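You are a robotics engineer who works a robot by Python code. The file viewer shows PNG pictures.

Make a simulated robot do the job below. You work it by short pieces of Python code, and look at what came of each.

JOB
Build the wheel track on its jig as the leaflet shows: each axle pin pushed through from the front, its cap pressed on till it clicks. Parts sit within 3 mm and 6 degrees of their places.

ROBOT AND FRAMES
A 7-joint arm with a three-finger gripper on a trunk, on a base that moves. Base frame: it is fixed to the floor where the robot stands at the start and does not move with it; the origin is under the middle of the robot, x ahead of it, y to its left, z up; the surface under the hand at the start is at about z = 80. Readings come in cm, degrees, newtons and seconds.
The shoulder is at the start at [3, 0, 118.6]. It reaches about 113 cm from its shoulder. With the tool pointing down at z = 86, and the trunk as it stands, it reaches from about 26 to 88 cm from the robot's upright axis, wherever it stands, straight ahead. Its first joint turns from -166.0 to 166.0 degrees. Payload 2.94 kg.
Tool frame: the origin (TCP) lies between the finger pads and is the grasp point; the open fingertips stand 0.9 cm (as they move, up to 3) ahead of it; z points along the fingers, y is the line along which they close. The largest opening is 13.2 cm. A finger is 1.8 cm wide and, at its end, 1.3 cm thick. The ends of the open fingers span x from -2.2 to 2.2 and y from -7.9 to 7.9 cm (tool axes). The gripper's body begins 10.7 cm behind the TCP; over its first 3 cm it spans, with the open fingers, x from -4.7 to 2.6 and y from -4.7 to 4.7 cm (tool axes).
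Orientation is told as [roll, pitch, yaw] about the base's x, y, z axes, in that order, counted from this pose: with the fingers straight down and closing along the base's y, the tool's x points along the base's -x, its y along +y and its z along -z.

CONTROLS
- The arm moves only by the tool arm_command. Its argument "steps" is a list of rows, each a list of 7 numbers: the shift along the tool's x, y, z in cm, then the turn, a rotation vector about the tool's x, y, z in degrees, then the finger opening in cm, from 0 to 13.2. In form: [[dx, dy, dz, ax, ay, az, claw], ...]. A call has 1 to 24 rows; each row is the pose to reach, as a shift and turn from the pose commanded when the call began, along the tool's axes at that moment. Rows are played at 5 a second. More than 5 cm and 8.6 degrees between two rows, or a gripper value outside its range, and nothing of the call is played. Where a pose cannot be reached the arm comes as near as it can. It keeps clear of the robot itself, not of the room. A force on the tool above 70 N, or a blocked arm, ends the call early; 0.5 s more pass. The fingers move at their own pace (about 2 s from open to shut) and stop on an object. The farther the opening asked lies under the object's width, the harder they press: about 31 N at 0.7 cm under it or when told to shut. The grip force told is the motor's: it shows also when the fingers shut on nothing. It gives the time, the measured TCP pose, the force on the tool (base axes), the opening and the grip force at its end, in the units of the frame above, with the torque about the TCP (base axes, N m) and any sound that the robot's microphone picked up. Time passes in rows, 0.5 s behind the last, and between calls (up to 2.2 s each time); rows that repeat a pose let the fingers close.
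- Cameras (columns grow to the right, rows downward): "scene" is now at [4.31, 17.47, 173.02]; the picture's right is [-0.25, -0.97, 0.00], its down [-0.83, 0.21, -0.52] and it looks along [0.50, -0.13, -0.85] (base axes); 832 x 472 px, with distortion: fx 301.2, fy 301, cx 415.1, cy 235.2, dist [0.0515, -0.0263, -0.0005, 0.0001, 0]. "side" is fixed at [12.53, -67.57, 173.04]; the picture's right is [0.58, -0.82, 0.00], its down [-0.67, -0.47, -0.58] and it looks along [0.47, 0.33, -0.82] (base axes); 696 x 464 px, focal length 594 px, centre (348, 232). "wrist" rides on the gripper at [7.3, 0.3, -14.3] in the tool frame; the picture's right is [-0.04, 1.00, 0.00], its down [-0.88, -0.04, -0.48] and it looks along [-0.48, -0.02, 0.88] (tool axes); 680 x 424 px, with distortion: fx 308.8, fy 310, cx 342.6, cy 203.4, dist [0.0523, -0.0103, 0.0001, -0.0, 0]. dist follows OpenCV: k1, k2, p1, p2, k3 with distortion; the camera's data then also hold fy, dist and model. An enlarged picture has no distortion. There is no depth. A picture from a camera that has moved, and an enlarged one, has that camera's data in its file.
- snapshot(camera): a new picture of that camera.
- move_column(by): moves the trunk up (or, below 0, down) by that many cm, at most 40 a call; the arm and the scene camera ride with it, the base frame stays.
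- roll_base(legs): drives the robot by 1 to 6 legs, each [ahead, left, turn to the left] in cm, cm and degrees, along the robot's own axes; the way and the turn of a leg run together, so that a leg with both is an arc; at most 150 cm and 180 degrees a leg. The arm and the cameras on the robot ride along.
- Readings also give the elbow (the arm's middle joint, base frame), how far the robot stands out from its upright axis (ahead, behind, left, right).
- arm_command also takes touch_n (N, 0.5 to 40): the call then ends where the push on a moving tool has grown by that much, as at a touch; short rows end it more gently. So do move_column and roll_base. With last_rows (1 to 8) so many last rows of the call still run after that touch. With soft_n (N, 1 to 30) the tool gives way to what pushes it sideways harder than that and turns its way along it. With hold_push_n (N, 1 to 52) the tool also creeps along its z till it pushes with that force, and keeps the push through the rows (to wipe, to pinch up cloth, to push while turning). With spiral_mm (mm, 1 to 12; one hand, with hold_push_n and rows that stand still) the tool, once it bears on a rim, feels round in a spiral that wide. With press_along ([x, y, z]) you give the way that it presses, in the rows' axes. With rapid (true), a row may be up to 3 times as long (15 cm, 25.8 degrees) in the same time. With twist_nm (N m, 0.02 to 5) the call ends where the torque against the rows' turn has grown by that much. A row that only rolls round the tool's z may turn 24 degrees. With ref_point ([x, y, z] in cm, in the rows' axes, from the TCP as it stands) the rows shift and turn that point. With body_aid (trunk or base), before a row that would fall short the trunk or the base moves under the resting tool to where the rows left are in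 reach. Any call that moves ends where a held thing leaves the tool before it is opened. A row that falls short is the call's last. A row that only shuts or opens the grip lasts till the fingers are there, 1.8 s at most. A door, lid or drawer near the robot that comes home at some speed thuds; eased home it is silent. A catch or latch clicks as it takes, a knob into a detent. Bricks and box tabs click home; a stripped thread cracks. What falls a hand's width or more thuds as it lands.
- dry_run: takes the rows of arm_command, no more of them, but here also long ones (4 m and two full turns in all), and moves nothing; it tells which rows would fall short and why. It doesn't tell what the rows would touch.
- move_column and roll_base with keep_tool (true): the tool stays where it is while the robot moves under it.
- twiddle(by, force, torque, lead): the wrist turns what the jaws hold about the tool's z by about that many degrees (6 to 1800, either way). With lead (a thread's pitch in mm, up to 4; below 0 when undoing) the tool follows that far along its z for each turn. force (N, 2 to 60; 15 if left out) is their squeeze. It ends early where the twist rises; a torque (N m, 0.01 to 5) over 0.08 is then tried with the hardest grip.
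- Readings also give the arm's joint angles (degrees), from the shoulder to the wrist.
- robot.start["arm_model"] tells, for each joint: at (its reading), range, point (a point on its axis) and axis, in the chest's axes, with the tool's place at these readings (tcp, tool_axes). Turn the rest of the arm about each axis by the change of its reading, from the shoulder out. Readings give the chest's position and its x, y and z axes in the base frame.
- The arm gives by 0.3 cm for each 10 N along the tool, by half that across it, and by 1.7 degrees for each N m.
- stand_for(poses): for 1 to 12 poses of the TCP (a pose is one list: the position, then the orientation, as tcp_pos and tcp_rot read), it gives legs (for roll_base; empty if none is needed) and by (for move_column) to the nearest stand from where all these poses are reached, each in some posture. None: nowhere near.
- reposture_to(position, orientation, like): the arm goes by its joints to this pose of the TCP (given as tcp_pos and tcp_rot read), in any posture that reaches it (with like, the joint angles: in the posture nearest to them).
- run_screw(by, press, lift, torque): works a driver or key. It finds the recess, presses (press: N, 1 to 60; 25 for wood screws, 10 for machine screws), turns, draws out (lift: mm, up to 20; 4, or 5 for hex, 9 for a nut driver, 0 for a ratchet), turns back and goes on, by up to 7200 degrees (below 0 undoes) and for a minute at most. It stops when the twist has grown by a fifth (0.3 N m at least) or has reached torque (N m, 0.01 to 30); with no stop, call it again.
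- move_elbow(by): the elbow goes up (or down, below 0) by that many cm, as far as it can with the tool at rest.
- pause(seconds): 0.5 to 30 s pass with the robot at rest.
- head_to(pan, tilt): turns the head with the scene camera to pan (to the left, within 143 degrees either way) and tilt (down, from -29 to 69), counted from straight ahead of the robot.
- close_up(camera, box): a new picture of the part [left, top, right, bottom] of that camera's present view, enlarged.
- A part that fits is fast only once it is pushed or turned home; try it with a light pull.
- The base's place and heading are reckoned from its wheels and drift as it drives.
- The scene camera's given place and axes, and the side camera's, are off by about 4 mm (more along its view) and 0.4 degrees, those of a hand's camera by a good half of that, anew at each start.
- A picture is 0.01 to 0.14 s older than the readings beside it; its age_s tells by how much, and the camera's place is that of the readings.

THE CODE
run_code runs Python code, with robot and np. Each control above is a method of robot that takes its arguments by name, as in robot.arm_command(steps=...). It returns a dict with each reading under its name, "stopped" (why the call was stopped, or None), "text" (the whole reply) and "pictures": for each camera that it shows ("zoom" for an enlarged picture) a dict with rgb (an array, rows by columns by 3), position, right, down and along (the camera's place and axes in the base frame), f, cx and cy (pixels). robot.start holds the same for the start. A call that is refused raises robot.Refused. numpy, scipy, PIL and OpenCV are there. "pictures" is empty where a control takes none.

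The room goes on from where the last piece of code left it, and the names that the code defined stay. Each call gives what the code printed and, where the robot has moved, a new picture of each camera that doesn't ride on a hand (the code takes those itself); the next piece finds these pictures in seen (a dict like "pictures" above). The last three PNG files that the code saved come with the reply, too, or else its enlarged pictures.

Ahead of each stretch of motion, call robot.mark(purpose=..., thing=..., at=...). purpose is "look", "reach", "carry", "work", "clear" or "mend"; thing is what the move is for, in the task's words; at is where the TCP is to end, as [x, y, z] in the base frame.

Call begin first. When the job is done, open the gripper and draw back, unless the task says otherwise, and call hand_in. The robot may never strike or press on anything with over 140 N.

Request:
begin()

```text
The code runs in /workdir/runs/start0.
clock: 0.0
tcp_pos: [49.75, 0.47, 108.09]
tcp_rot: [-0.2, 0.1, 0.1]
ft_force: [-0.5, -0.3, -0.4]
wrist_torque: [-0.02, -0.01, -0.01]
opening: 13.18
gripper_force: 0.0
joint angles: [-0.4, 0.0, 24.0, 108.0, 0.0, 47.9, 0.4]
elbow: [15.85, -0.03, 159.97]
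trunk travel left (down, up): [-25.0, 29.0]
robot x, y, heading: [-0.58, -0.29, 0.1]
stands out: [55.0, 27.0, 27.6, 27.0]
chest position: [0.4, 0.07, 118.49]
chest axes: [[1.0, 0.0, -0.0036], [0.0, 1.0, -0.001], [0.0036, 0.001, 1.0]]
head pan, tilt: [-14.3, 58.5]
at 0 s; pictures: scene, side
```

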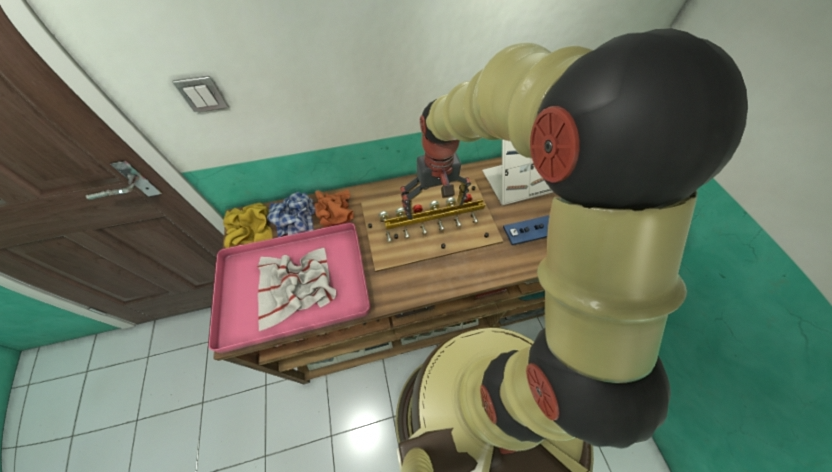

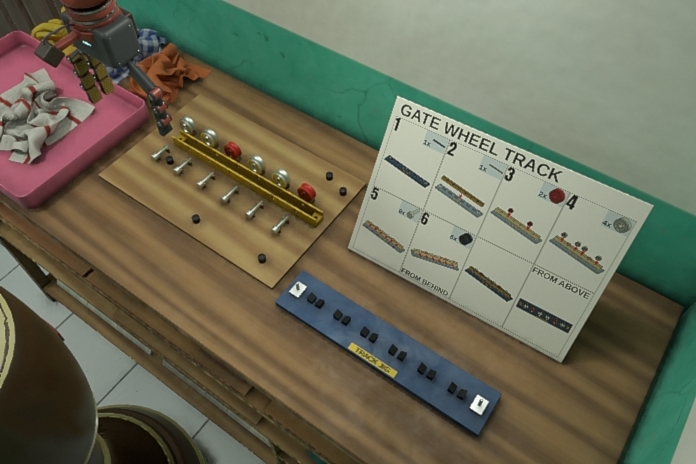

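```python
import numpy as np, cv2
from PIL import Image
print(robot.start.keys())
print(robot.start['arm_model'])
def save(p,name):
    Image.fromarray(np.asarray(p['rgb']).astype(np.uint8)).save(name)
r=robot.close_up(camera='side',box=[340,85,660,370]); print(r.keys()); print(r['text']); save(r['pictures']['zoom'],'a.png')
r=robot.close_up(camera='side',box=[130,95,370,290]); save(r['pictures']['zoom'],'b.png')
r=robot.close_up(camera='side',box=[265,260,515,445]); save(r['pictures']['zoom'],'c.png')
print({k:(v if k!='rgb' else v.shape) for k,v in r['pictures']['zoom'].items()})
```

```text
dict_keys(['stopped', 'text', 'clock', 'tcp_pos', 'tcp_rot', 'ft_force', 'wrist_torque', 'opening', 'gripper_force', 'joint angles', 'elbow', 'trunk travel left (down, up)', 'robot x, y, heading', 'stands out', 'chest position', 'chest axes', 'head pan, tilt', 'pictures', 'arm_model'])
{'at': [-0.39, 0.03, 23.98, 107.97, -0.01, 47.87, 0.4], 'range': [[-164.0, 164.0], [-84.0, 118.0], [-26.0, 95.0], [2.0, 147.0], [-164.0, 164.0], [-115.0, 115.0], [-172.0, 172.0]], 'point': [[2.64, -0.1, -17.68], [2.58, -0.11, 0.12], [2.51, -0.14, 22.48], [15.34, -0.07, 41.26], [27.96, 0.03, 35.56], [48.89, 0.19, 16.85], [48.93, 0.19, 9.85]], 'axis': [[0.0036, 0.001, -1.0], [-0.0069, 1.0, 0.0009], [-0.0069, 1.0, 0.0009], [-0.0069, 1.0, 0.0009], [0.7457, 0.0058, -0.6662], [-0.0069, 1.0, 0.0009], [0.0062, 0.0009, -1.0]], 'slides': [False, False, False, False, False, False, False], 'tcp': [49.05, 0.21, -9.95], 'tool_axes': [[-1.0, 0.0, -0.0062], [0.0, 1.0, 0.0009], [0.0062, 0.0009, -1.0]]}
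dict_keys(['stopped', 'text', '1.63 times; it has an f, cx and cy of its own', 'pictures'])
1.63 times; it has an f, cx and cy of its own
{'position': array([ 12.53, -67.57, 173.04]), 'right': array([ 0.5777, -0.8163,  0.    ]), 'down': array([-0.6656, -0.4711, -0.5788]), 'along': array([ 0.4725,  0.3344, -0.8155]), 'f': 1489.7, 'cx': 242.7, 'cy': -70.2, 'age_s': 0.133, 'rgb': (464, 696, 3)}
at 0 s; pictures: a.png, b.png, c.png
```

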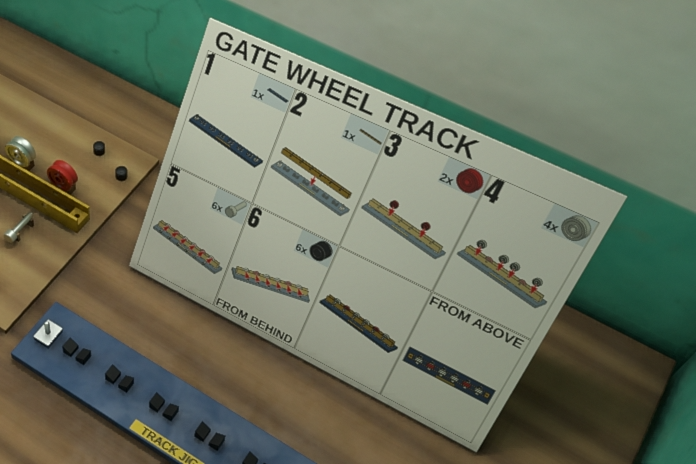

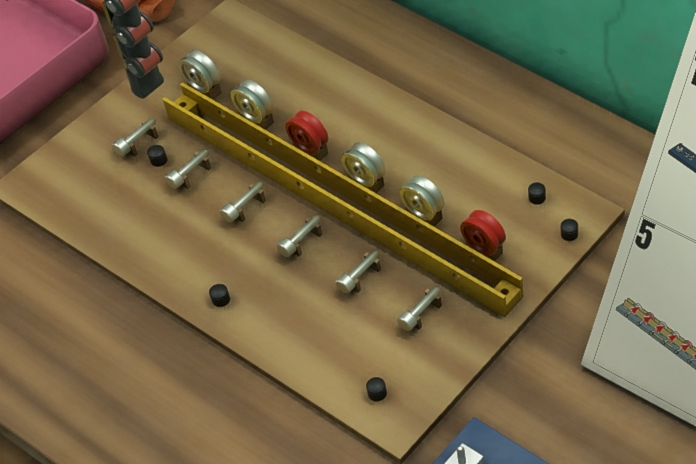

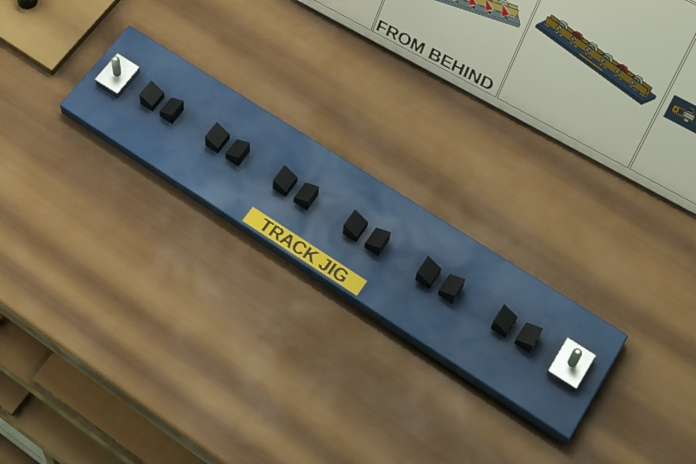

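```python
def cu(cam,box,name=None):
    r=robot.close_up(camera=cam,box=[int(b) for b in box]); p=r['pictures']['zoom']
    if name: save(p,name)
    return p
def tile(ps,name,cols=2):
    ims=[np.asarray(p['rgb']) if isinstance(p,dict) else p for p in ps]
    h=max(i.shape[0] for i in ims); w=max(i.shape[1] for i in ims)
    rows=(len(ims)+cols-1)//cols
    o=np.zeros((rows*h,cols*w,3),np.uint8)
    for k,i in enumerate(ims): o[(k//cols)*h:(k//cols)*h+i.shape[0],(k%cols)*w:(k%cols)*w+i.shape[1]]=i
    Image.fromarray(o).save(name)
tile([cu('side',b) for b in ([375,120,485,200],[425,145,535,225],[480,175,590,255],[535,200,645,285])],'a.png')
tile([cu('side',b) for b in ([350,190,450,265],[400,220,500,295],[450,245,540,315],[500,275,590,345])],'b.png')
```

```text
at 0 s; pictures: a.png, b.png
```

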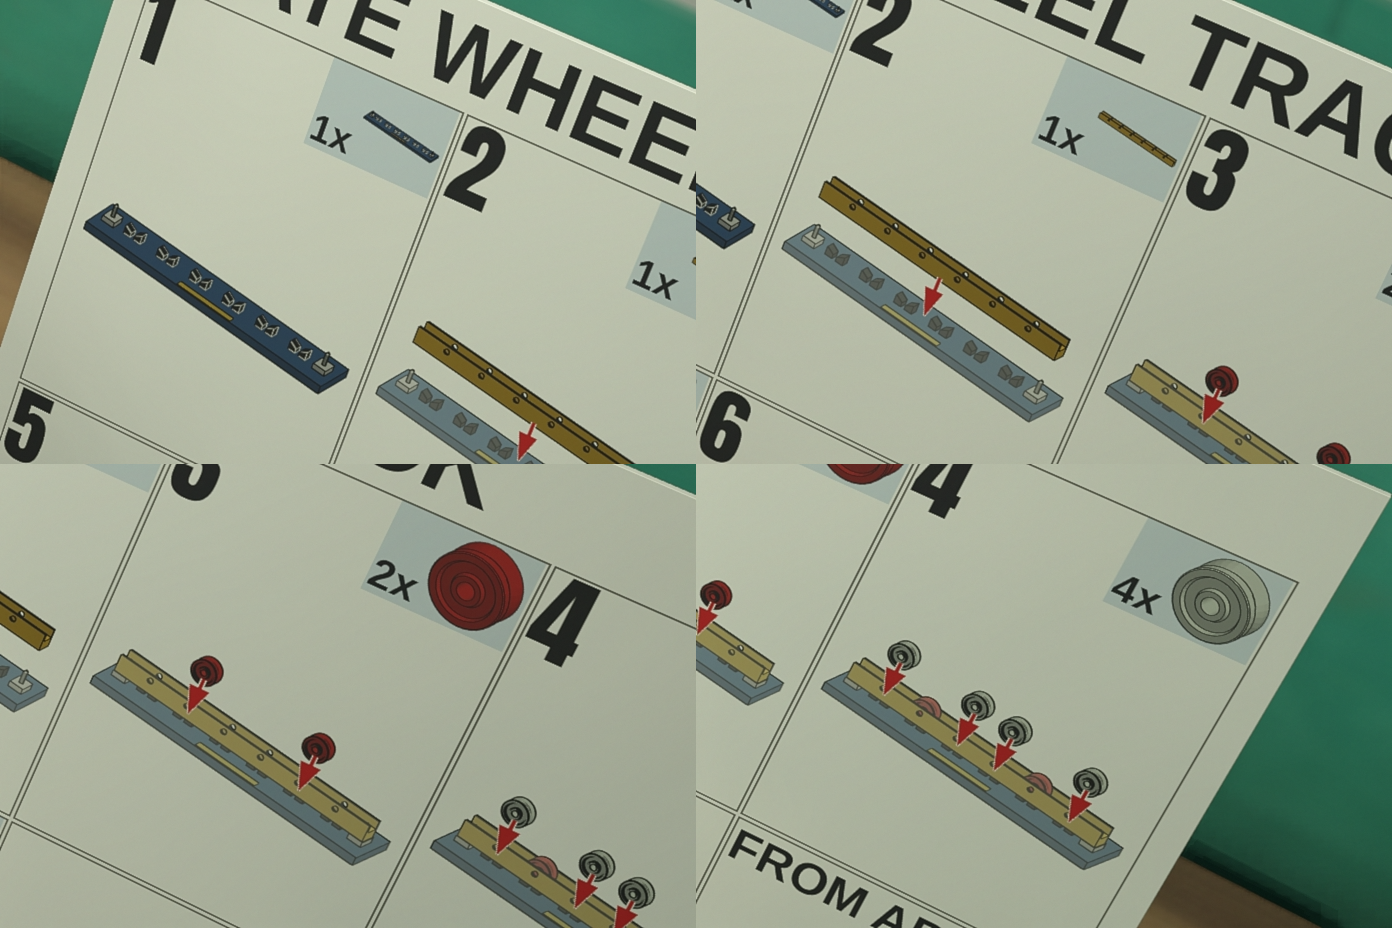

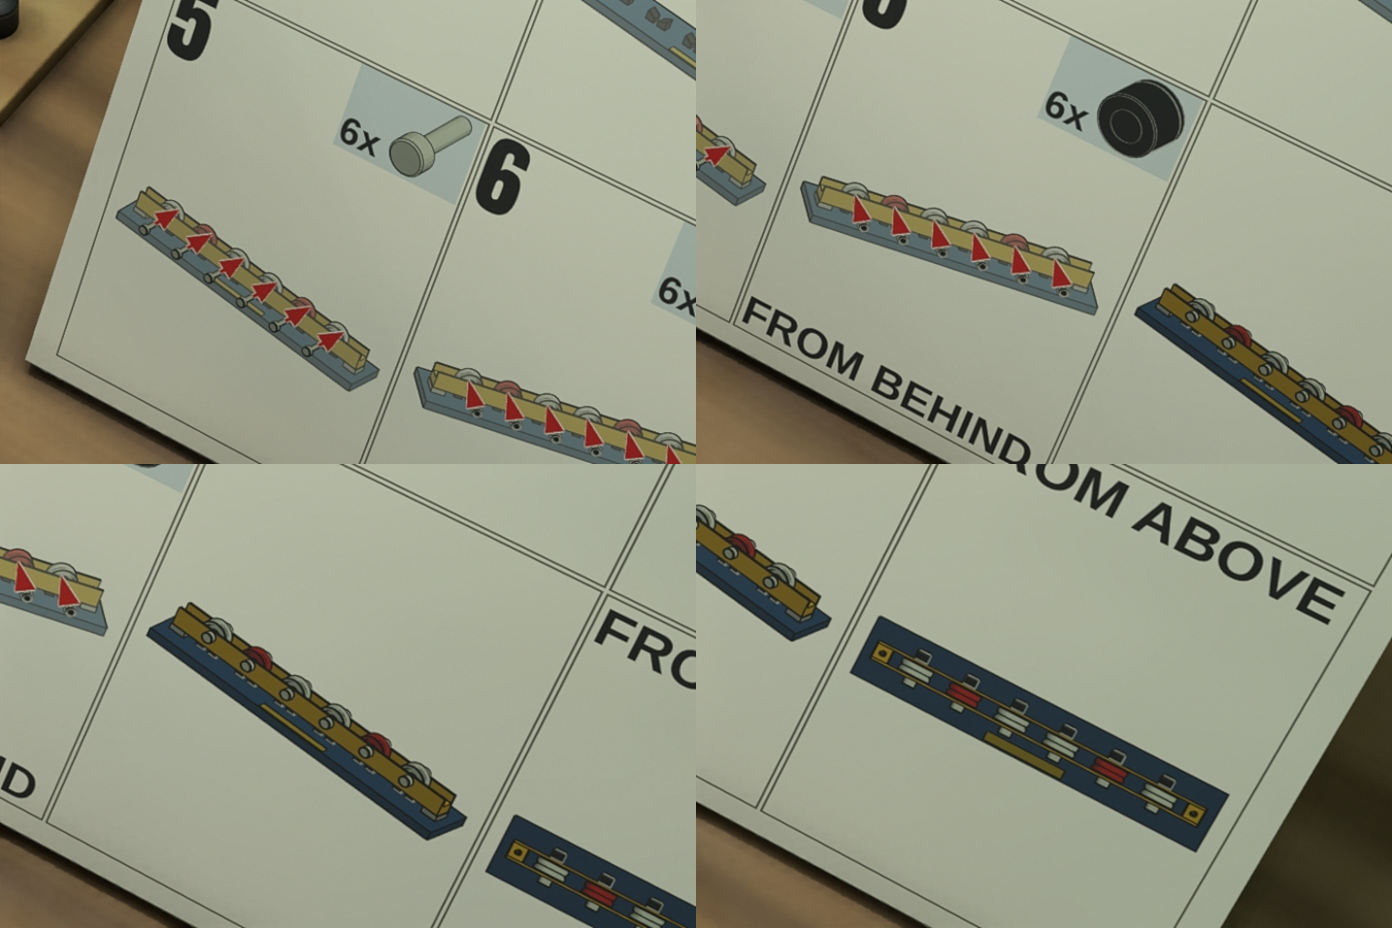

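```python
r=robot.snapshot(camera='wrist'); W0=r['pictures']['wrist']; save(W0,'a.png'); print({k:(v if k!='rgb' else v.shape) for k,v in W0.items()}); print(r['text'])
p=cu('scene',[360,165,510,275],'b.png');print({k:(v if k!='rgb' else v.shape) for k,v in p.items()})
tile([cu('side',b) for b in ([140,105,240,180],[200,135,300,210],[260,165,360,240],[185,195,295,275])],'c.png')
```

```text
{'position': array([ 42.48,   0.68, 122.43]), 'right': array([4.440e-02, 9.991e-01, 5.000e-04]), 'down': array([ 0.8793, -0.0393,  0.4748]), 'along': array([ 0.4743, -0.0206, -0.8802]), 'f': 308.8, 'cx': 342.6, 'cy': 203.4, 'fy': 310.0, 'dist': array([ 0.0523, -0.0103,  0.0001, -0.    ,  0.    ]), 'model': 'radial', 'age_s': 0.125, 'rgb': (424, 680, 3)}
taken
{'position': array([  4.31,  17.47, 173.02]), 'right': array([-0.2469, -0.969 ,  0.0018]), 'down': array([-0.8277,  0.2099, -0.5204]), 'along': array([ 0.5039, -0.13  , -0.854 ]), 'f': 1299.4, 'cx': 330.9, 'cy': 301.9, 'age_s': 0.126, 'rgb': (474, 832, 3)}
at 0 s; pictures: a.png, b.png, c.png
```

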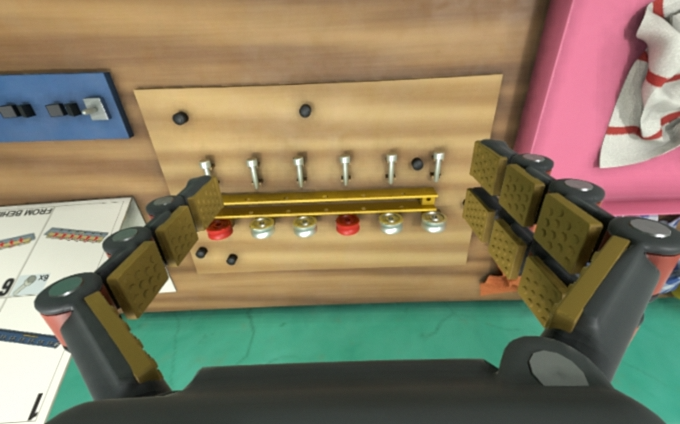

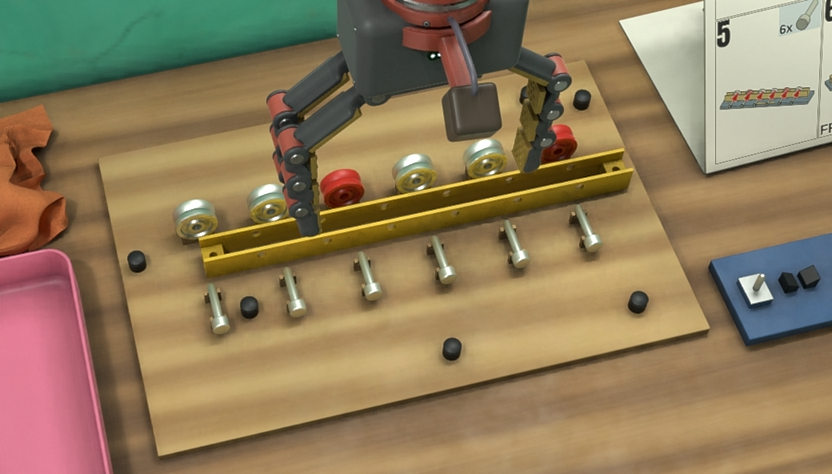

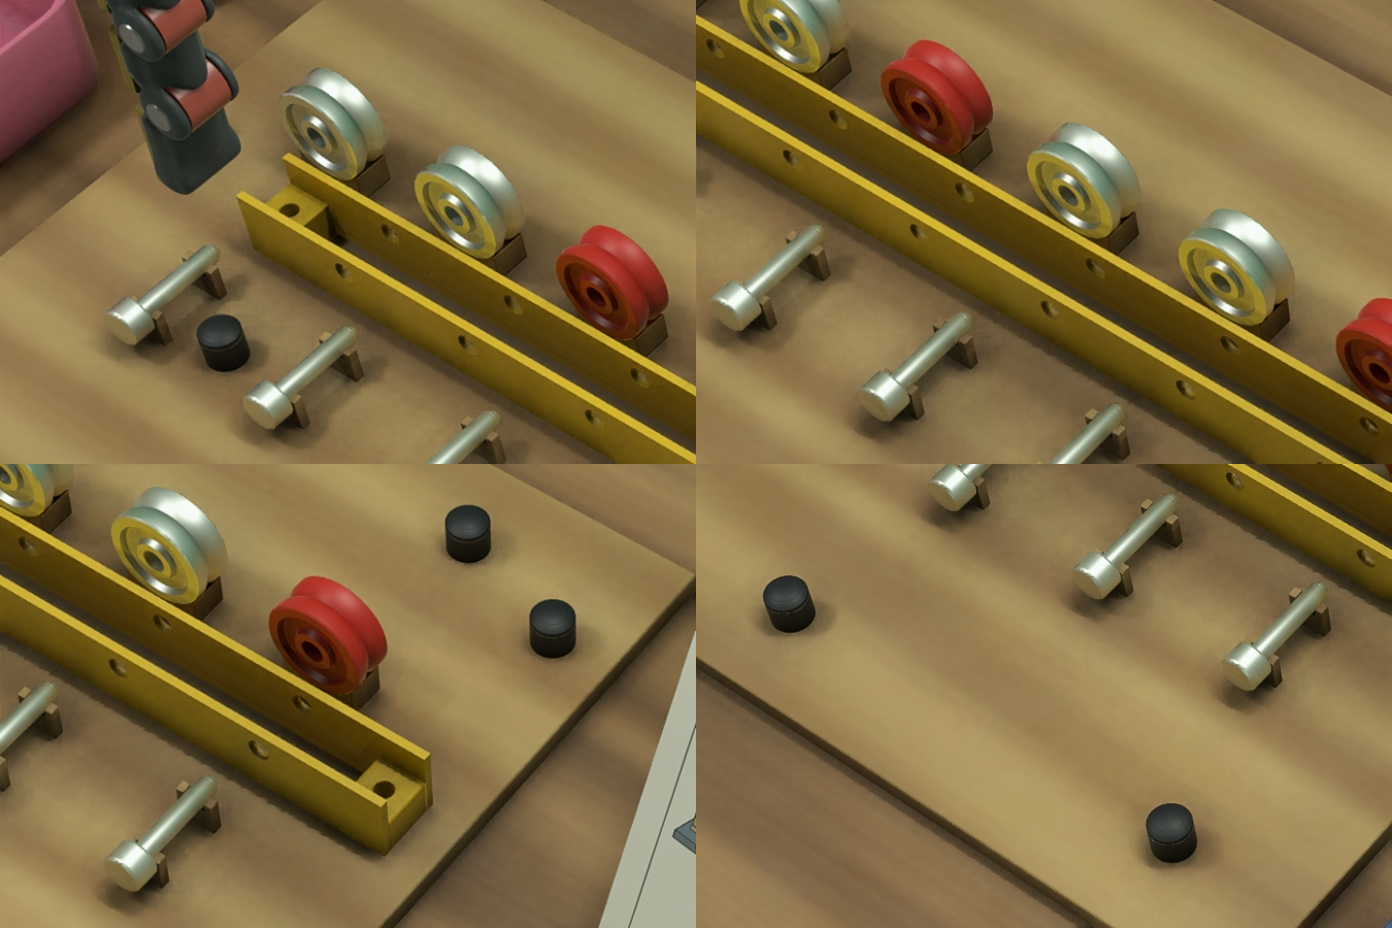

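```python
from scipy.spatial.transform import Rotation as Rot
from scipy.optimize import least_squares
def ray(p,u,v):
    f=p['f']; fy=p.get('fy',f)
    if 'dist' in p and p['dist'] is not None:
        K=np.array([[f,0,p['cx']],[0,fy,p['cy']],[0,0,1.]])
        x,y=cv2.undistortPoints(np.array([[[u,v]]],float),K,np.array(p['dist'],float))[0,0]
    else: x,y=(u-p['cx'])/f,(v-p['cy'])/fy
    d=x*np.array(p['right'])+y*np.array(p['down'])+np.array(p['along'])
    return np.array(p['position'],float),d/np.linalg.norm(d)
def proj(p,X):
    X=np.atleast_2d(X)-np.array(p['position']); z=X@np.array(p['along']); x=X@np.array(p['right'])/z; y=X@np.array(p['down'])/z
    if 'dist' in p and p['dist'] is not None:
        k1,k2,p1,p2,k3=p['dist']; r2=x*x+y*y; s=1+k1*r2+k2*r2*r2+k3*r2**3
        x,y=x*s+2*p1*x*y+p2*(r2+2*x*x), y*s+p1*(r2+2*y*y)+2*p2*x*y
    return np.stack([p['f']*x+p['cx'],p.get('fy',p['f'])*y+p['cy']],-1)
def onz(p,u,v,z):
    o,d=ray(p,u,v); return o+d*(z-o[2])/d[2]
def tri(obs):
    A=np.zeros((3,3));b=np.zeros(3);rs=[ray(*o) for o in obs]
    for o,d in rs:
        M=np.eye(3)-np.outer(d,d);A+=M;b+=M@o
    X=np.linalg.solve(A,b)
    return X,[round(float(np.linalg.norm(np.cross(X-o,d))),2) for o,d in rs]
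np.set_printoptions(precision=2,suppress=True,linewidth=160)
S_board=cu('side',[130,95,370,290]); S_jig=cu('side',[265,260,515,445]); C_board=cu('scene',[360,165,510,275]); S_leaf=cu('side',[340,85,660,370])
W_l=cu('wrist',[130,70,340,280],'a.png'); W_r=cu('wrist',[300,70,510,280],'b.png'); W_j=cu('wrist',[0,50,160,170],'c.png')
# caps (centre of body)
for s,c in [((156,155),(249,307)),((219,295),(452,349)),((376,389),(638,302)),((569,229),(582,99))]:
    print(tri([(S_board,*s),(C_board,*c)]))
print('board corners',tri([(S_board,400,457),(C_board,709,328)]),tri([(S_board,624,210),(C_board,583,61)]))
print('rail holes',tri([(S_board,185,105),(C_board,213,254)]),tri([(S_board,504,291),(C_board,614,169)]))
print('jig peg top',tri([(S_jig,116,58),(C_board,761,276)]))
print('leaflet',tri([(S_leaf,130,267),(C_board,706,173)]))
```

```text
(array([58.97, 10.23, 82.08]), [0.15, 0.15])
(array([51.14, -4.71, 82.02]), [0.16, 0.16])
(array([ 51.58, -20.78,  82.02]), [0.2, 0.2])
(array([ 72.94, -23.68,  82.12]), [0.22, 0.22])
board corners (array([ 48.24, -25.8 ,  81.31]), [0.16, 0.16]) (array([ 77.99, -25.8 ,  81.13]), [0.23, 0.23])
rail holes (array([64.49, 12.06, 82.5 ]), [0.16, 0.16]) (array([ 64.4 , -23.42,  82.67]), [0.23, 0.23])
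jig peg top (array([ 50.21, -30.32,  84.42]), [0.18, 0.18])
leaflet (array([ 63.15, -31.98,  80.83]), [0.29, 0.29])
at 0 s; pictures: a.png, b.png, c.png
```

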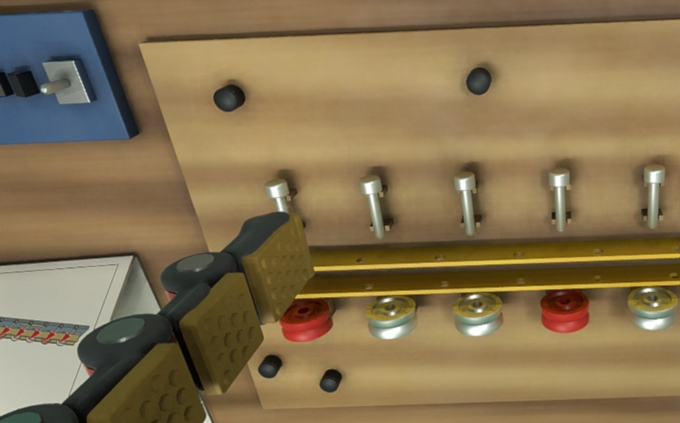

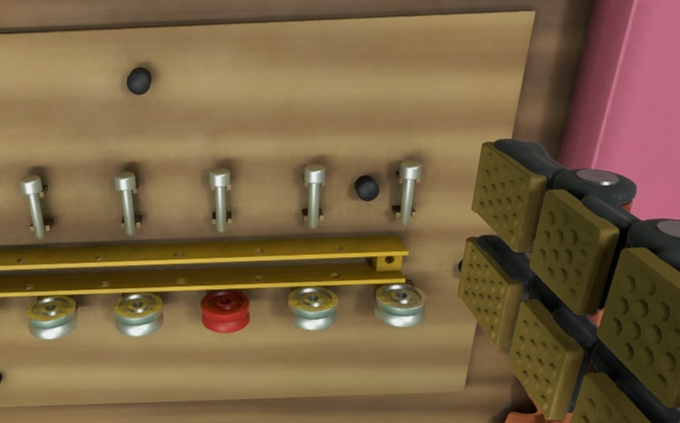

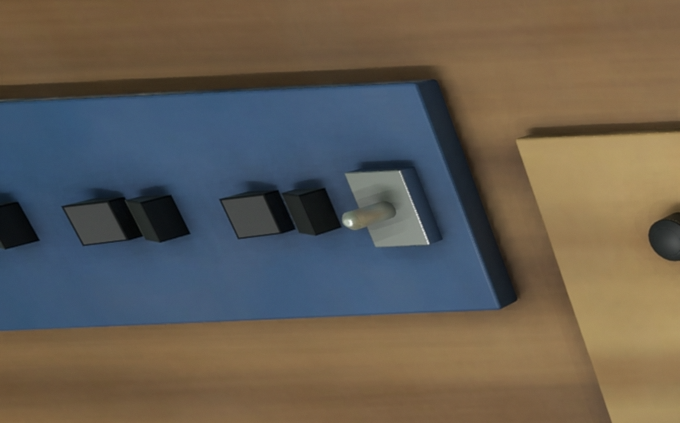

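```python
S0=robot.snapshot(camera='side')['pictures']['side']; C0=robot.snapshot(camera='scene')['pictures']['scene']
zt=80.7
A=onz(S_leaf,130,267,zt);B=onz(S_leaf,478,452,zt);print('leaf bottom',A,B,np.linalg.norm(A-B))
e=(B-A)/np.linalg.norm(B-A)
for P,uv in ((A,(211,17)),(B,(628,196))):
    o,d=ray(S_leaf,*uv); t=((P-o)@e)/(d@e); T=o+t*d; print('top',T,np.linalg.norm(T-P),np.degrees(np.arctan2(np.hypot(*(T-P)[:2]),(T-P)[2])))
print('peg2',onz(S_jig,575,353,84.42),'peg1',onz(S_jig,116,58,84.42))
print('jig corners',[onz(S_jig,*uv,81.9) for uv in ((129,27),(61,105),(566,438),(627,336))])
print('table front', onz(S0,100,281,zt),onz(S0,300,422,zt),'back/right',onz(S0,690,310,zt),onz(S0,597,463,zt),onz(S0,400,160,zt))
Z1=cu('side',[236,243,286,276]);Z2=cu('side',[262,208,312,241]);Z3=cu('side',[285,175,335,208]);Z4=cu('side',[282,275,332,312])
tile([Z1,Z2,Z3,Z4],'a.png')
for Z in (Z1,Z2,Z3,Z4): print(Z['f'])
Z5=cu('side',[295,195,345,235]);Z6=cu('side',[440,378,500,422]);Z7=cu('side',[530,300,560,330]);Z8=cu('side',[450,228,478,250])
tile([Z5,Z6,Z7,Z8],'b.png')
```

```text
leaf bottom [ 62.89 -32.01  80.7 ] [ 64.87 -73.79  80.7 ] 41.82174882980725
top [ 77.95 -31.3  106.83] 30.165359191407024 29.98416751032281
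top [ 79.91 -73.08 106.55] 29.91935511333129 30.2263388948048
peg2 [ 49.81 -65.9   84.42] peg1 [ 50.02 -30.36  84.42]
jig corners [array([ 53.65, -28.48,  81.9 ]), array([ 45.93, -28.52,  81.9 ]), array([ 45.89, -67.88,  81.9 ]), array([ 53.73, -68.  ,  81.9 ])]
table front [31.4  0.5 80.7] [ 32.18 -44.53  80.7 ] back/right [ 86.87 -88.02  80.7 ] [ 52.98 -84.52  80.7 ] [ 87.33 -27.92  80.7 ]
8268.0
8268.0
8268.0
7448.7
at 0 s; pictures: a.png, b.png
```

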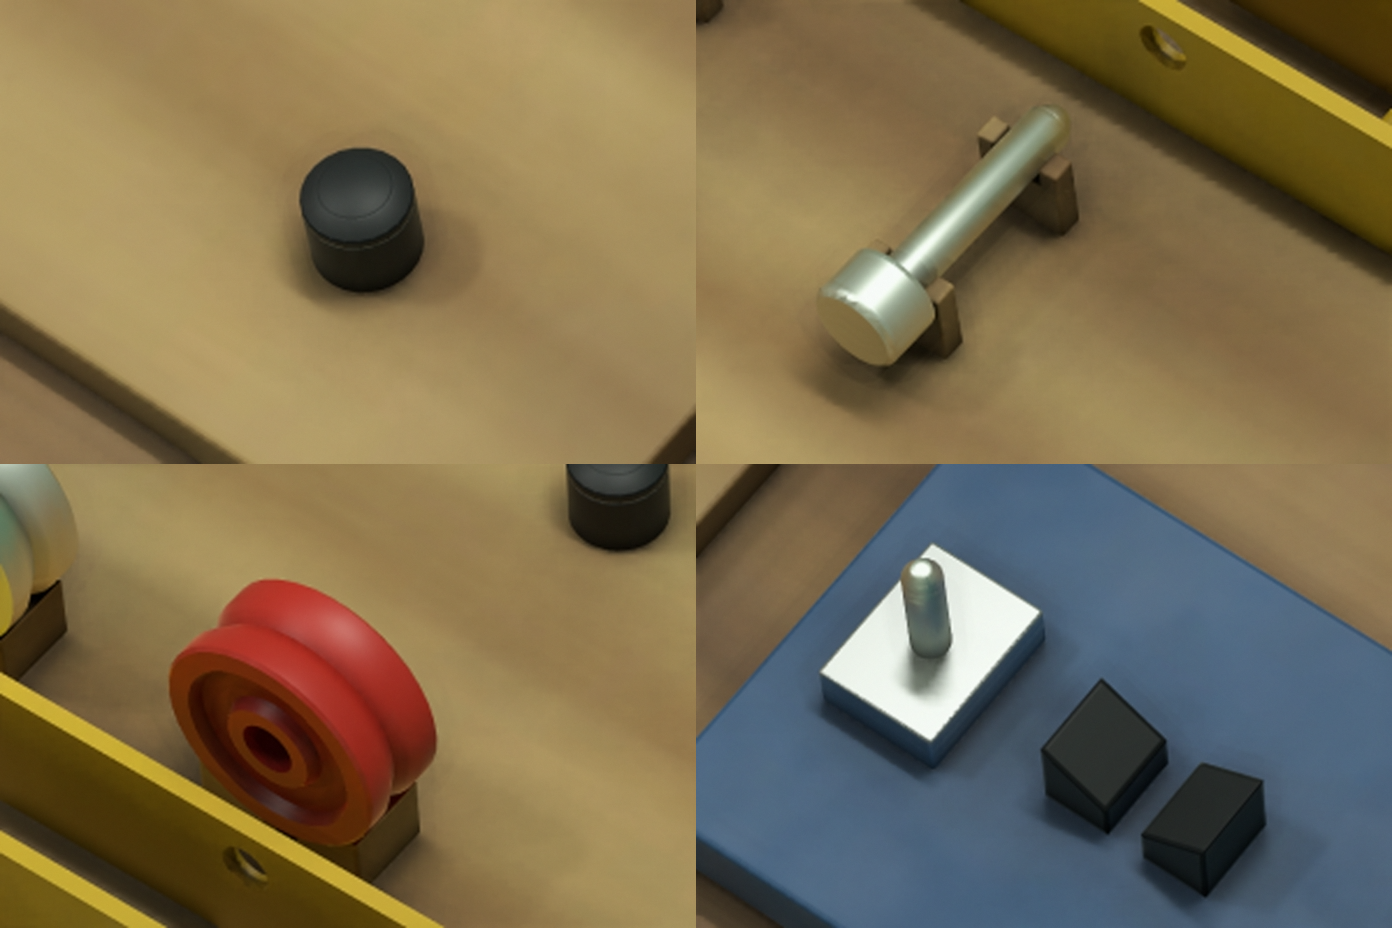

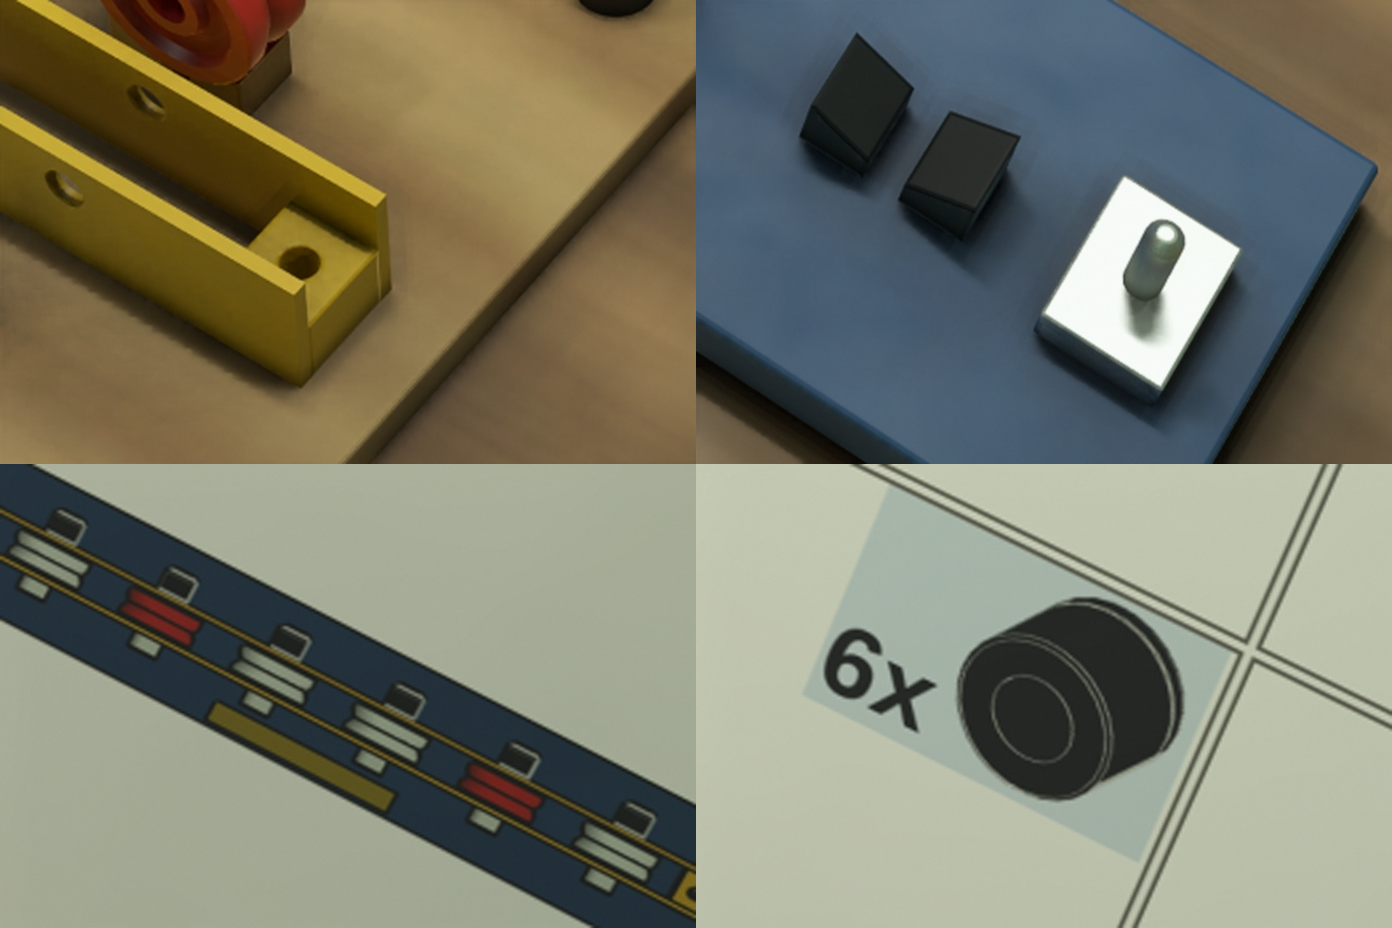

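```python
R0=np.diag([-1.,1,-1])
def RM(rpy): return Rot.from_euler('xyz',rpy,degrees=True).as_matrix()@R0
def RPY(R): return Rot.from_matrix(R@R0.T).as_euler('xyz',degrees=True)
print(RM([0,-60,0])[:,2],RM([0,30,0])[:,2])
poses=[[64.4,-5.7,85,0,0,90],[49.9,-48,86,0,0,90],[68,11,86,0,0,90],[50,-61,88,0,0,90],[56,-61,87,0,33,0],[56,-35,87,0,33,0],[45,-35,87,0,0,0],[49,-4.7,84.5,0,-57,15],[49,-20.8,84.5,0,-57,0],[70,-23.7,84.5,0,-57,0],[64,15,84.5,0,-57,30]]
r=robot.stand_for(poses=poses); print(r['text'])
# keep pictures from this stand for later calibration
W0z={'l':W_l,'r':W_r,'j':W_j}
G1=cu('wrist',[440,120,620,300],'a.png'); G2=cu('wrist',[90,160,250,320],'b.png')
p=cu('scene',[400,90,490,225],'c.png')
```

```text
[ 0.87  0.   -0.5 ] [-0.5   0.   -0.87]
legs: [[0.0, -22.5, 0.0]]
by: 0.0
at 0 s; pictures: scene, side, a.png, b.png, c.png
```

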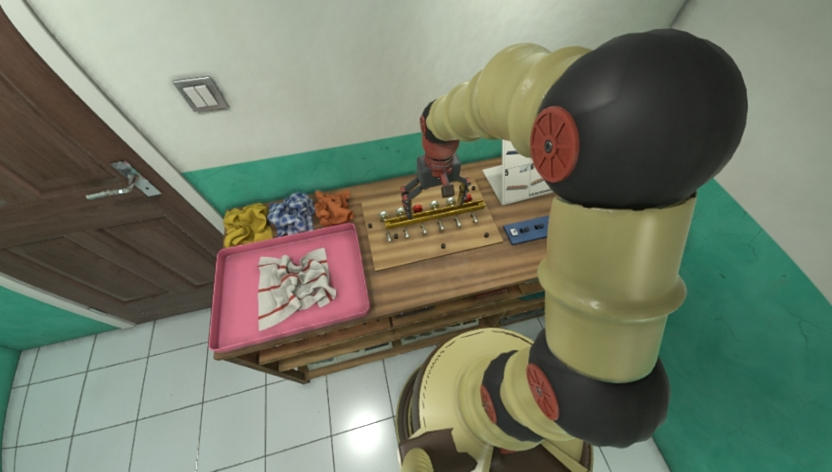

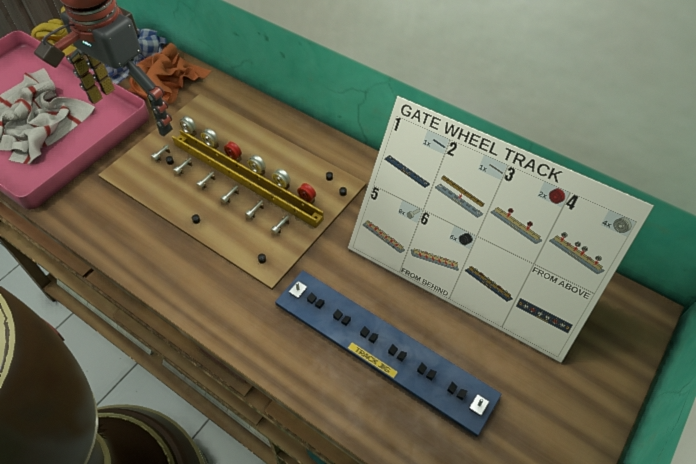

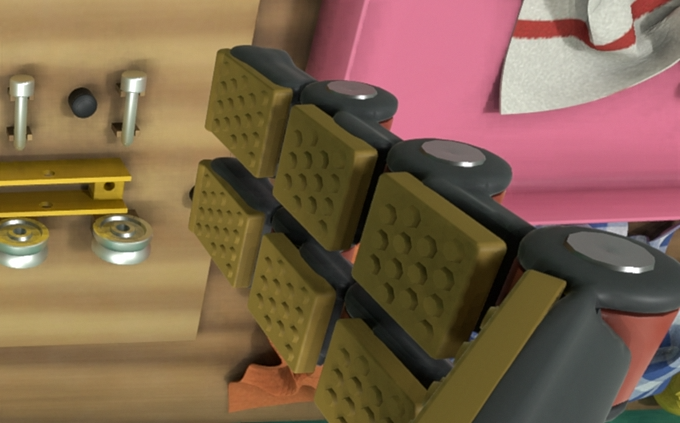

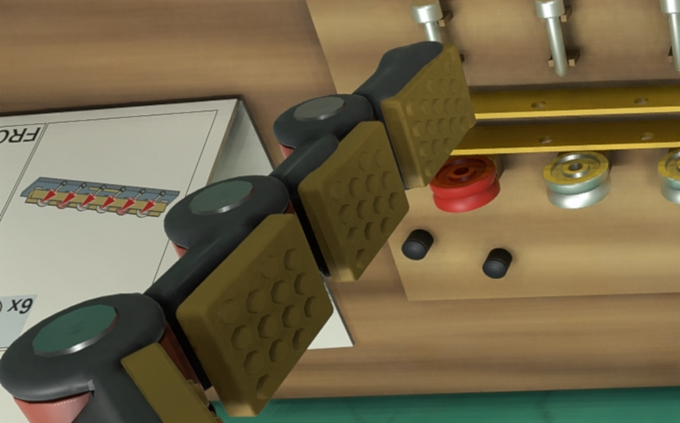

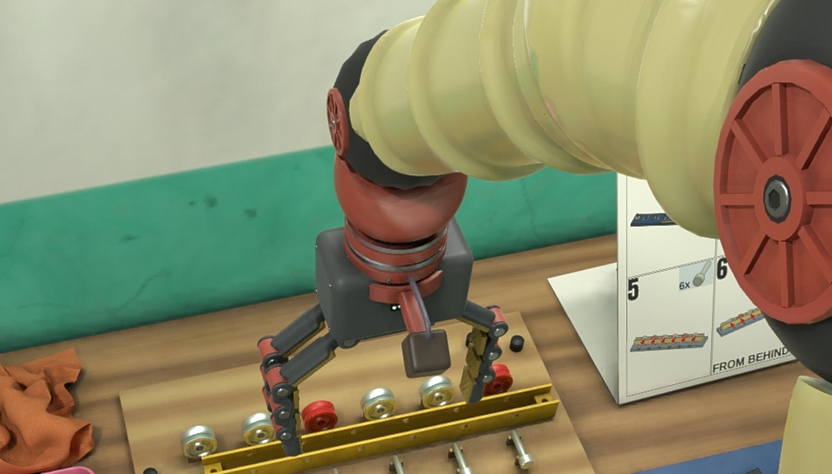

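```python
import time
def snap(cam): return robot.snapshot(camera=cam)['pictures'][cam]
def zoom_at(cam,X,base,z=6):
    u,v=proj(base,X)[0]; h,w=base['rgb'].shape[:2]
    if not(3<u<w-3 and 3<v<h-3): return None
    hw,hh=w/z/2,h/z/2
    hw=min(hw,u,w-u); hh=min(hh,v,h-v)
    return cu(cam,[u-hw,v-hh,u+hw+0.999,v+hh+0.999])
def crop(p,X,half=60,sc=2,marks=None,label=''):
    u,v=proj(p,X)[0]; u0,v0=int(round(u))-half,int(round(v))-half
    M=np.array([[sc,0,-u0*sc],[0,sc,-v0*sc]],float)
    im=cv2.warpAffine(np.ascontiguousarray(p['rgb']),M,(2*half*sc,2*half*sc),flags=cv2.INTER_CUBIC)
    q=dict(p); q['rgb']=im; q['f']=p['f']*sc; q['cx']=(p['cx']-u0)*sc; q['cy']=(p['cy']-v0)*sc
    if 'fy' in p: q['fy']=p['fy']*sc
    return q
t=time.time()
LM={'rh1':[64.49,12.06,82.5],'rh2':[64.4,-23.42,82.6],'peg1':[50.1,-30.3,83.5],'peg2':[49.85,-65.9,83.5],'bc1':[48.24,-25.8,81.3],'bc2':[78,-25.8,81.2],'bc3':[48.3,19.0,81.3],'bc4':[78,19,81.3],'lf1':[63,-32,80.8]}
print(onz(C_board,160,456,81.3),onz(C_board,98,158,81.3),onz(C_board,137,262,82),onz(S_board,537,193,82))
ST0={}
for cam in ('wrist','scene','side'):
    b=snap(cam)
    for k,X in LM.items(): ST0[cam,k]=zoom_at(cam,X,b)
print(time.time()-t,[k for k,v in ST0.items() if v is None])
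print({k:(v if k!='rgb' else v.shape) for k,v in ST0['wrist','rh1'].items()})
tile([ST0['wrist','rh1'],ST0['wrist','peg1'],ST0['scene','rh1'],ST0['scene','peg1']],'a.png')
```

```text
[48.19 19.71 81.3 ] [77.97 19.82 81.3 ] [65.78 18.36 82.  ] [ 74.39 -19.21  82.  ]
10.987252473831177 [('wrist', 'peg2')]
{'position': array([ 42.48,   0.68, 122.43]), 'right': array([0.04, 1.  , 0.  ]), 'down': array([ 0.88, -0.04,  0.47]), 'along': array([ 0.47, -0.02, -0.88]), 'f': 1825.7, 'cx': -154.7, 'cy': 214.0, 'age_s': 0.125, 'rgb': (423, 680, 3)}
at 0 s; pictures: a.png
```

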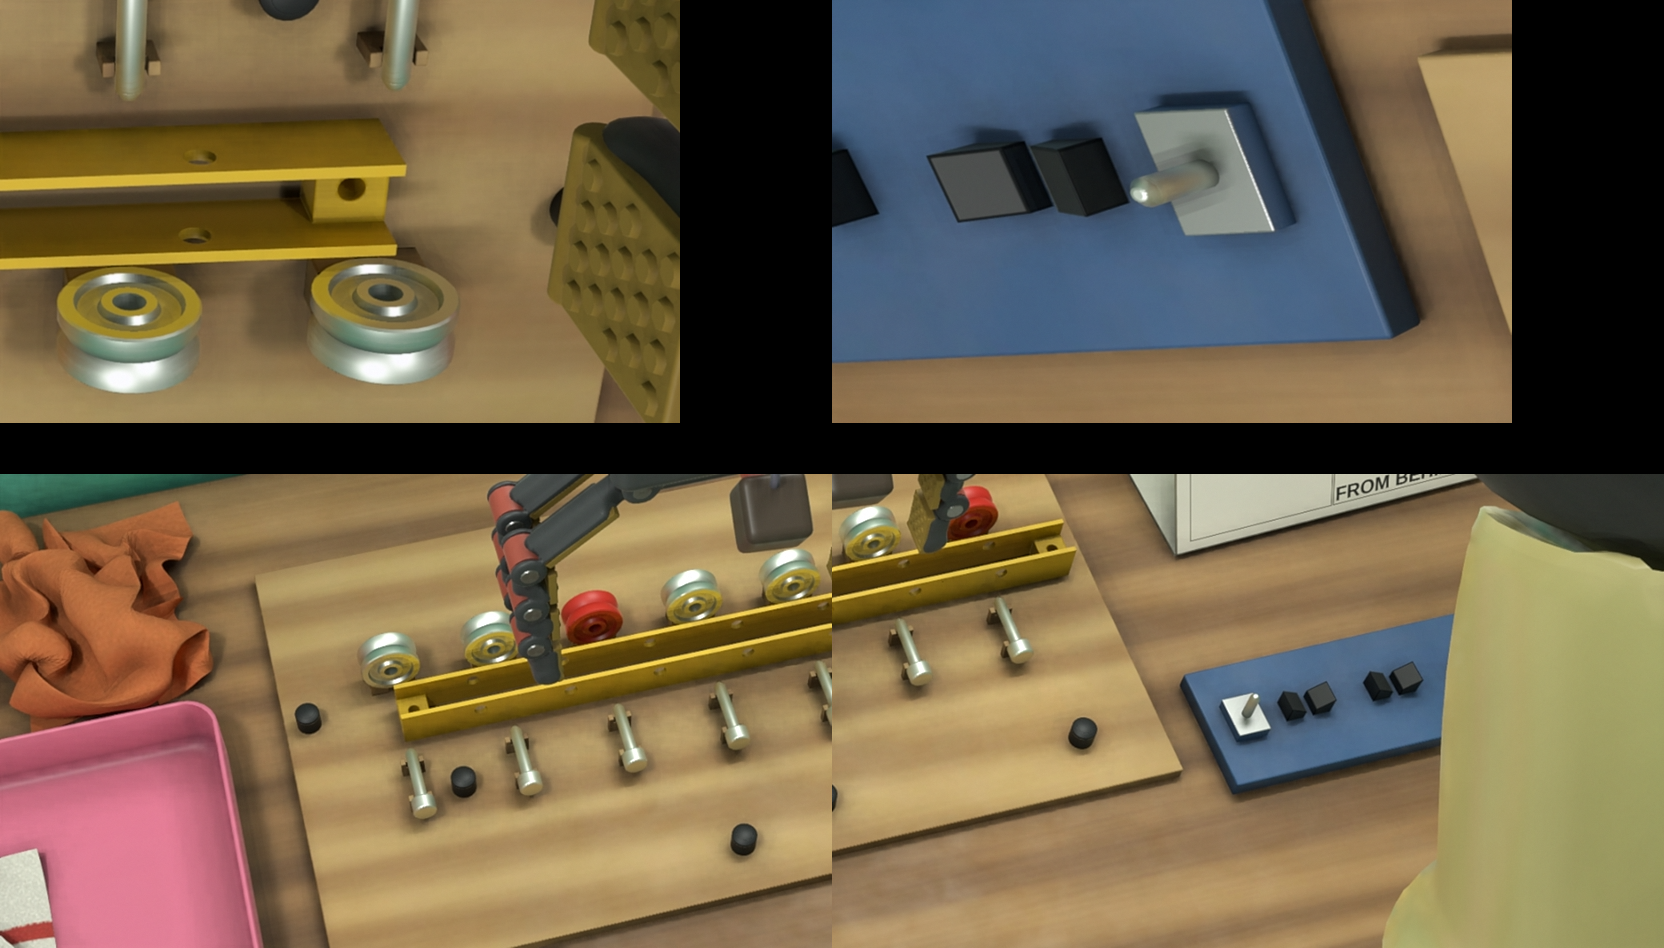

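```python
LAST=robot.start
ST0_state={'pos':np.array(robot.start['tcp_pos']),'rot':np.array(robot.start['tcp_rot'])}
def brief(r):
    global LAST
    LAST=r
    extra=[l for l in r['text'].split('\n') if not any(l.startswith(k) for k in ('clock','tcp_pos','tcp_rot','ft_force','wrist_torque','opening','gripper_force','joint angles','elbow','trunk travel','robot x','stands out','chest','head pan'))]
    print('t',r['clock'],'pos',r['tcp_pos'],'rot',r['tcp_rot'],'F',r['ft_force'],'T',r['wrist_torque'],'op',r['opening'],'gf',r['gripper_force'],'|',r['stopped'],extra)
robot.mark(purpose='reach',thing='rail (stand where board and jig are in reach)',at=[49.8,-22,108])
r=robot.roll_base(legs=[[0,-22.5,0]]); LAST=r; print(r['text'])
W1=snap('wrist'); save(W1,'a.png')
```

```text
clock: 1.8
tcp_pos: [49.89, -21.93, 108.12]
tcp_rot: [-0.3, 0.1, 0.2]
ft_force: [1.0, 0.1, 0.3]
wrist_torque: [-0.01, -0.01, 0.0]
opening: 13.18
gripper_force: 0.0
joint angles: [-0.5, 0.0, 24.0, 108.0, 0.0, 47.9, 0.5]
elbow: [15.93, -22.48, 159.81]
trunk travel left (down, up): [-25.0, 29.0]
robot x, y, heading: [-0.02, -22.87, -0.1]
stands out: [55.0, 27.0, 27.9, 27.0]
chest position: [0.48, -22.41, 118.51]
chest axes: [[1.0, 0.0013, -0.0036], [-0.0013, 1.0, -0.0025], [0.0036, 0.0025, 1.0]]
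head pan, tilt: [-14.3, 58.5]
at 2 s; pictures: scene, side, a.png
```

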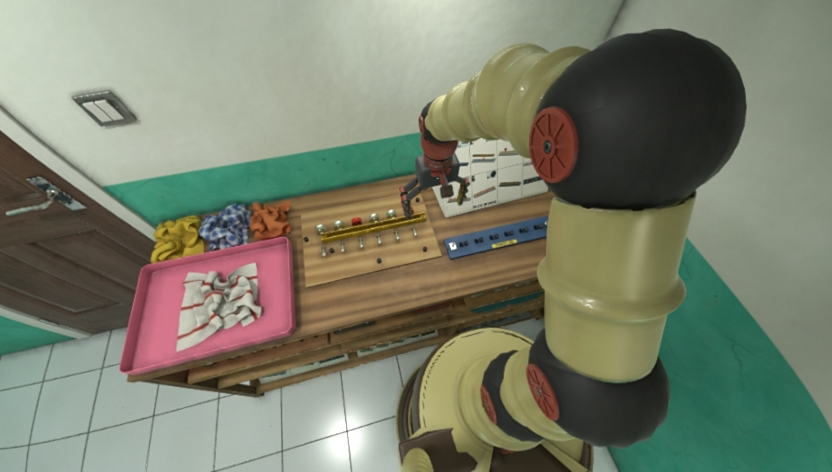

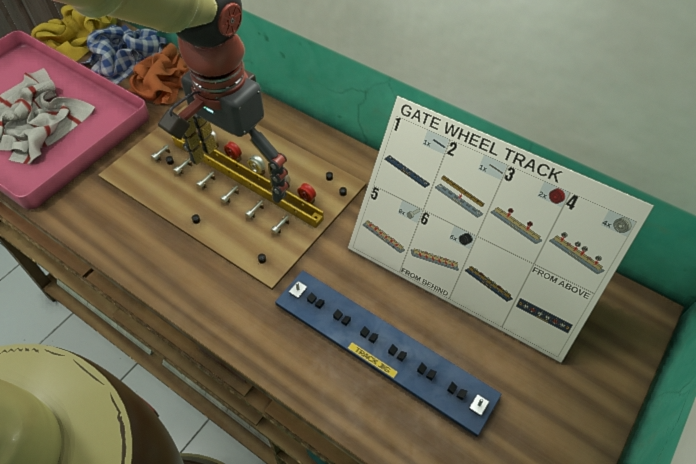

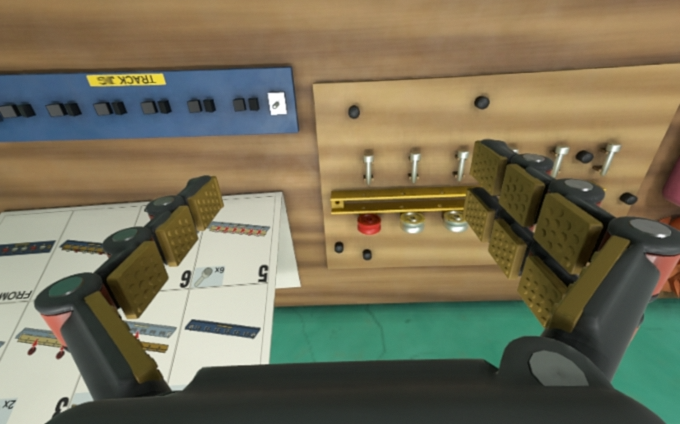

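```python
LM['bc3']=[48.2,19.7,81.3]; LM['bc4']=[78,19.8,81.3]
VIEWS={}   # name -> dict(cam, stand, pics[list], tcp pos, R)
def take_view(name,cam,pts,z=6,stand=1):
    b=snap(cam); ps={}
    for k,X in pts.items():
        p=zoom_at(cam,X,b,z)
        if p is not None: ps[k]=p
    VIEWS[name]=dict(cam=cam,stand=stand,base=b,pics=ps,pos=np.array(LAST['tcp_pos']),R=RM(LAST['tcp_rot']))
    return VIEWS[name]
for nm,cam,b in (('w0','wrist',W0),('c0','scene',C0),('s','side',S0)):
    VIEWS[nm]=dict(cam=cam,stand=0 if cam!='side' else 1,base=b,pics={k:v for (c,k),v in ST0.items() if c==cam and v is not None},pos=ST0_state['pos'],R=RM(ST0_state['rot']))
take_view('w1','wrist',dict(LM,j3=[50,-46,82.5],j5=[50,-56,82.5])); take_view('c1','scene',LM)
def grid(q,step=50,label=''):
    im=np.ascontiguousarray(q['rgb']).copy(); h,w=im.shape[:2]
    for x in range(0,w,step): cv2.line(im,(x,0),(x,6),(255,255,0),1); cv2.line(im,(x,h-7),(x,h-1),(255,255,0),1)
    for y in range(0,h,step): cv2.line(im,(0,y),(6,y),(255,255,0),1); cv2.line(im,(w-7,y),(w-1,y),(255,255,0),1)
    cv2.putText(im,label,(8,22),0,0.5,(255,255,255),1)
    return im
SHEET=[]
def sheet(items,name='a.png',cols=5,size=300):
    # items: (view,key,X,width_cm)
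    global SHEET; SHEET=[]; ims=[]
    for vn,k,X,wc in items:
        p=VIEWS[vn]['pics'][k]; pc=corr(vn,p) if 'corr' in globals() else p
        z=(np.array(X)-pc['position'])@pc['along']; sc=size/(wc*p['f']/z)
        u,v=proj(pc,X)[0]; u0,v0=u-size/2/sc,v-size/2/sc
        im=cv2.warpAffine(np.ascontiguousarray(p['rgb']),np.array([[sc,0,-u0*sc],[0,sc,-v0*sc]]),(size,size),flags=cv2.INTER_CUBIC)
        q=dict(p,rgb=im,f=p['f']*sc,cx=(p['cx']-u0)*sc,cy=(p['cy']-v0)*sc); q['view']=vn; q['sc']=sc
        SHEET.append(q); ims.append(grid(q,label=f'{vn} {k}'))
    SHEET.append((cols,size)); tile(ims,name,cols)
    return SHEET
def pick(sh,U,V):
    cols,size=sh[-1]; q=sh[int(V//size)*cols+int(U//size)]
    return q,U%size,V%size
SH1=sheet([(v,k,X,7) for k,X in (('peg1',[50.1,-30.2,82.9]),('rh2',[64.4,-23.4,82.8]),('rh1',[64.5,12,82.8])) for v in ('w0','w1','c0','c1','s')],'a.png')
SH2=sheet([(v,k,LM[k],6) for k in ('bc1','bc2','bc3') for v in ('w0','w1','c0','c1','s') if k in VIEWS[v]['pics']],'b.png')
```

```text
at 2 s; pictures: a.png, b.png
```

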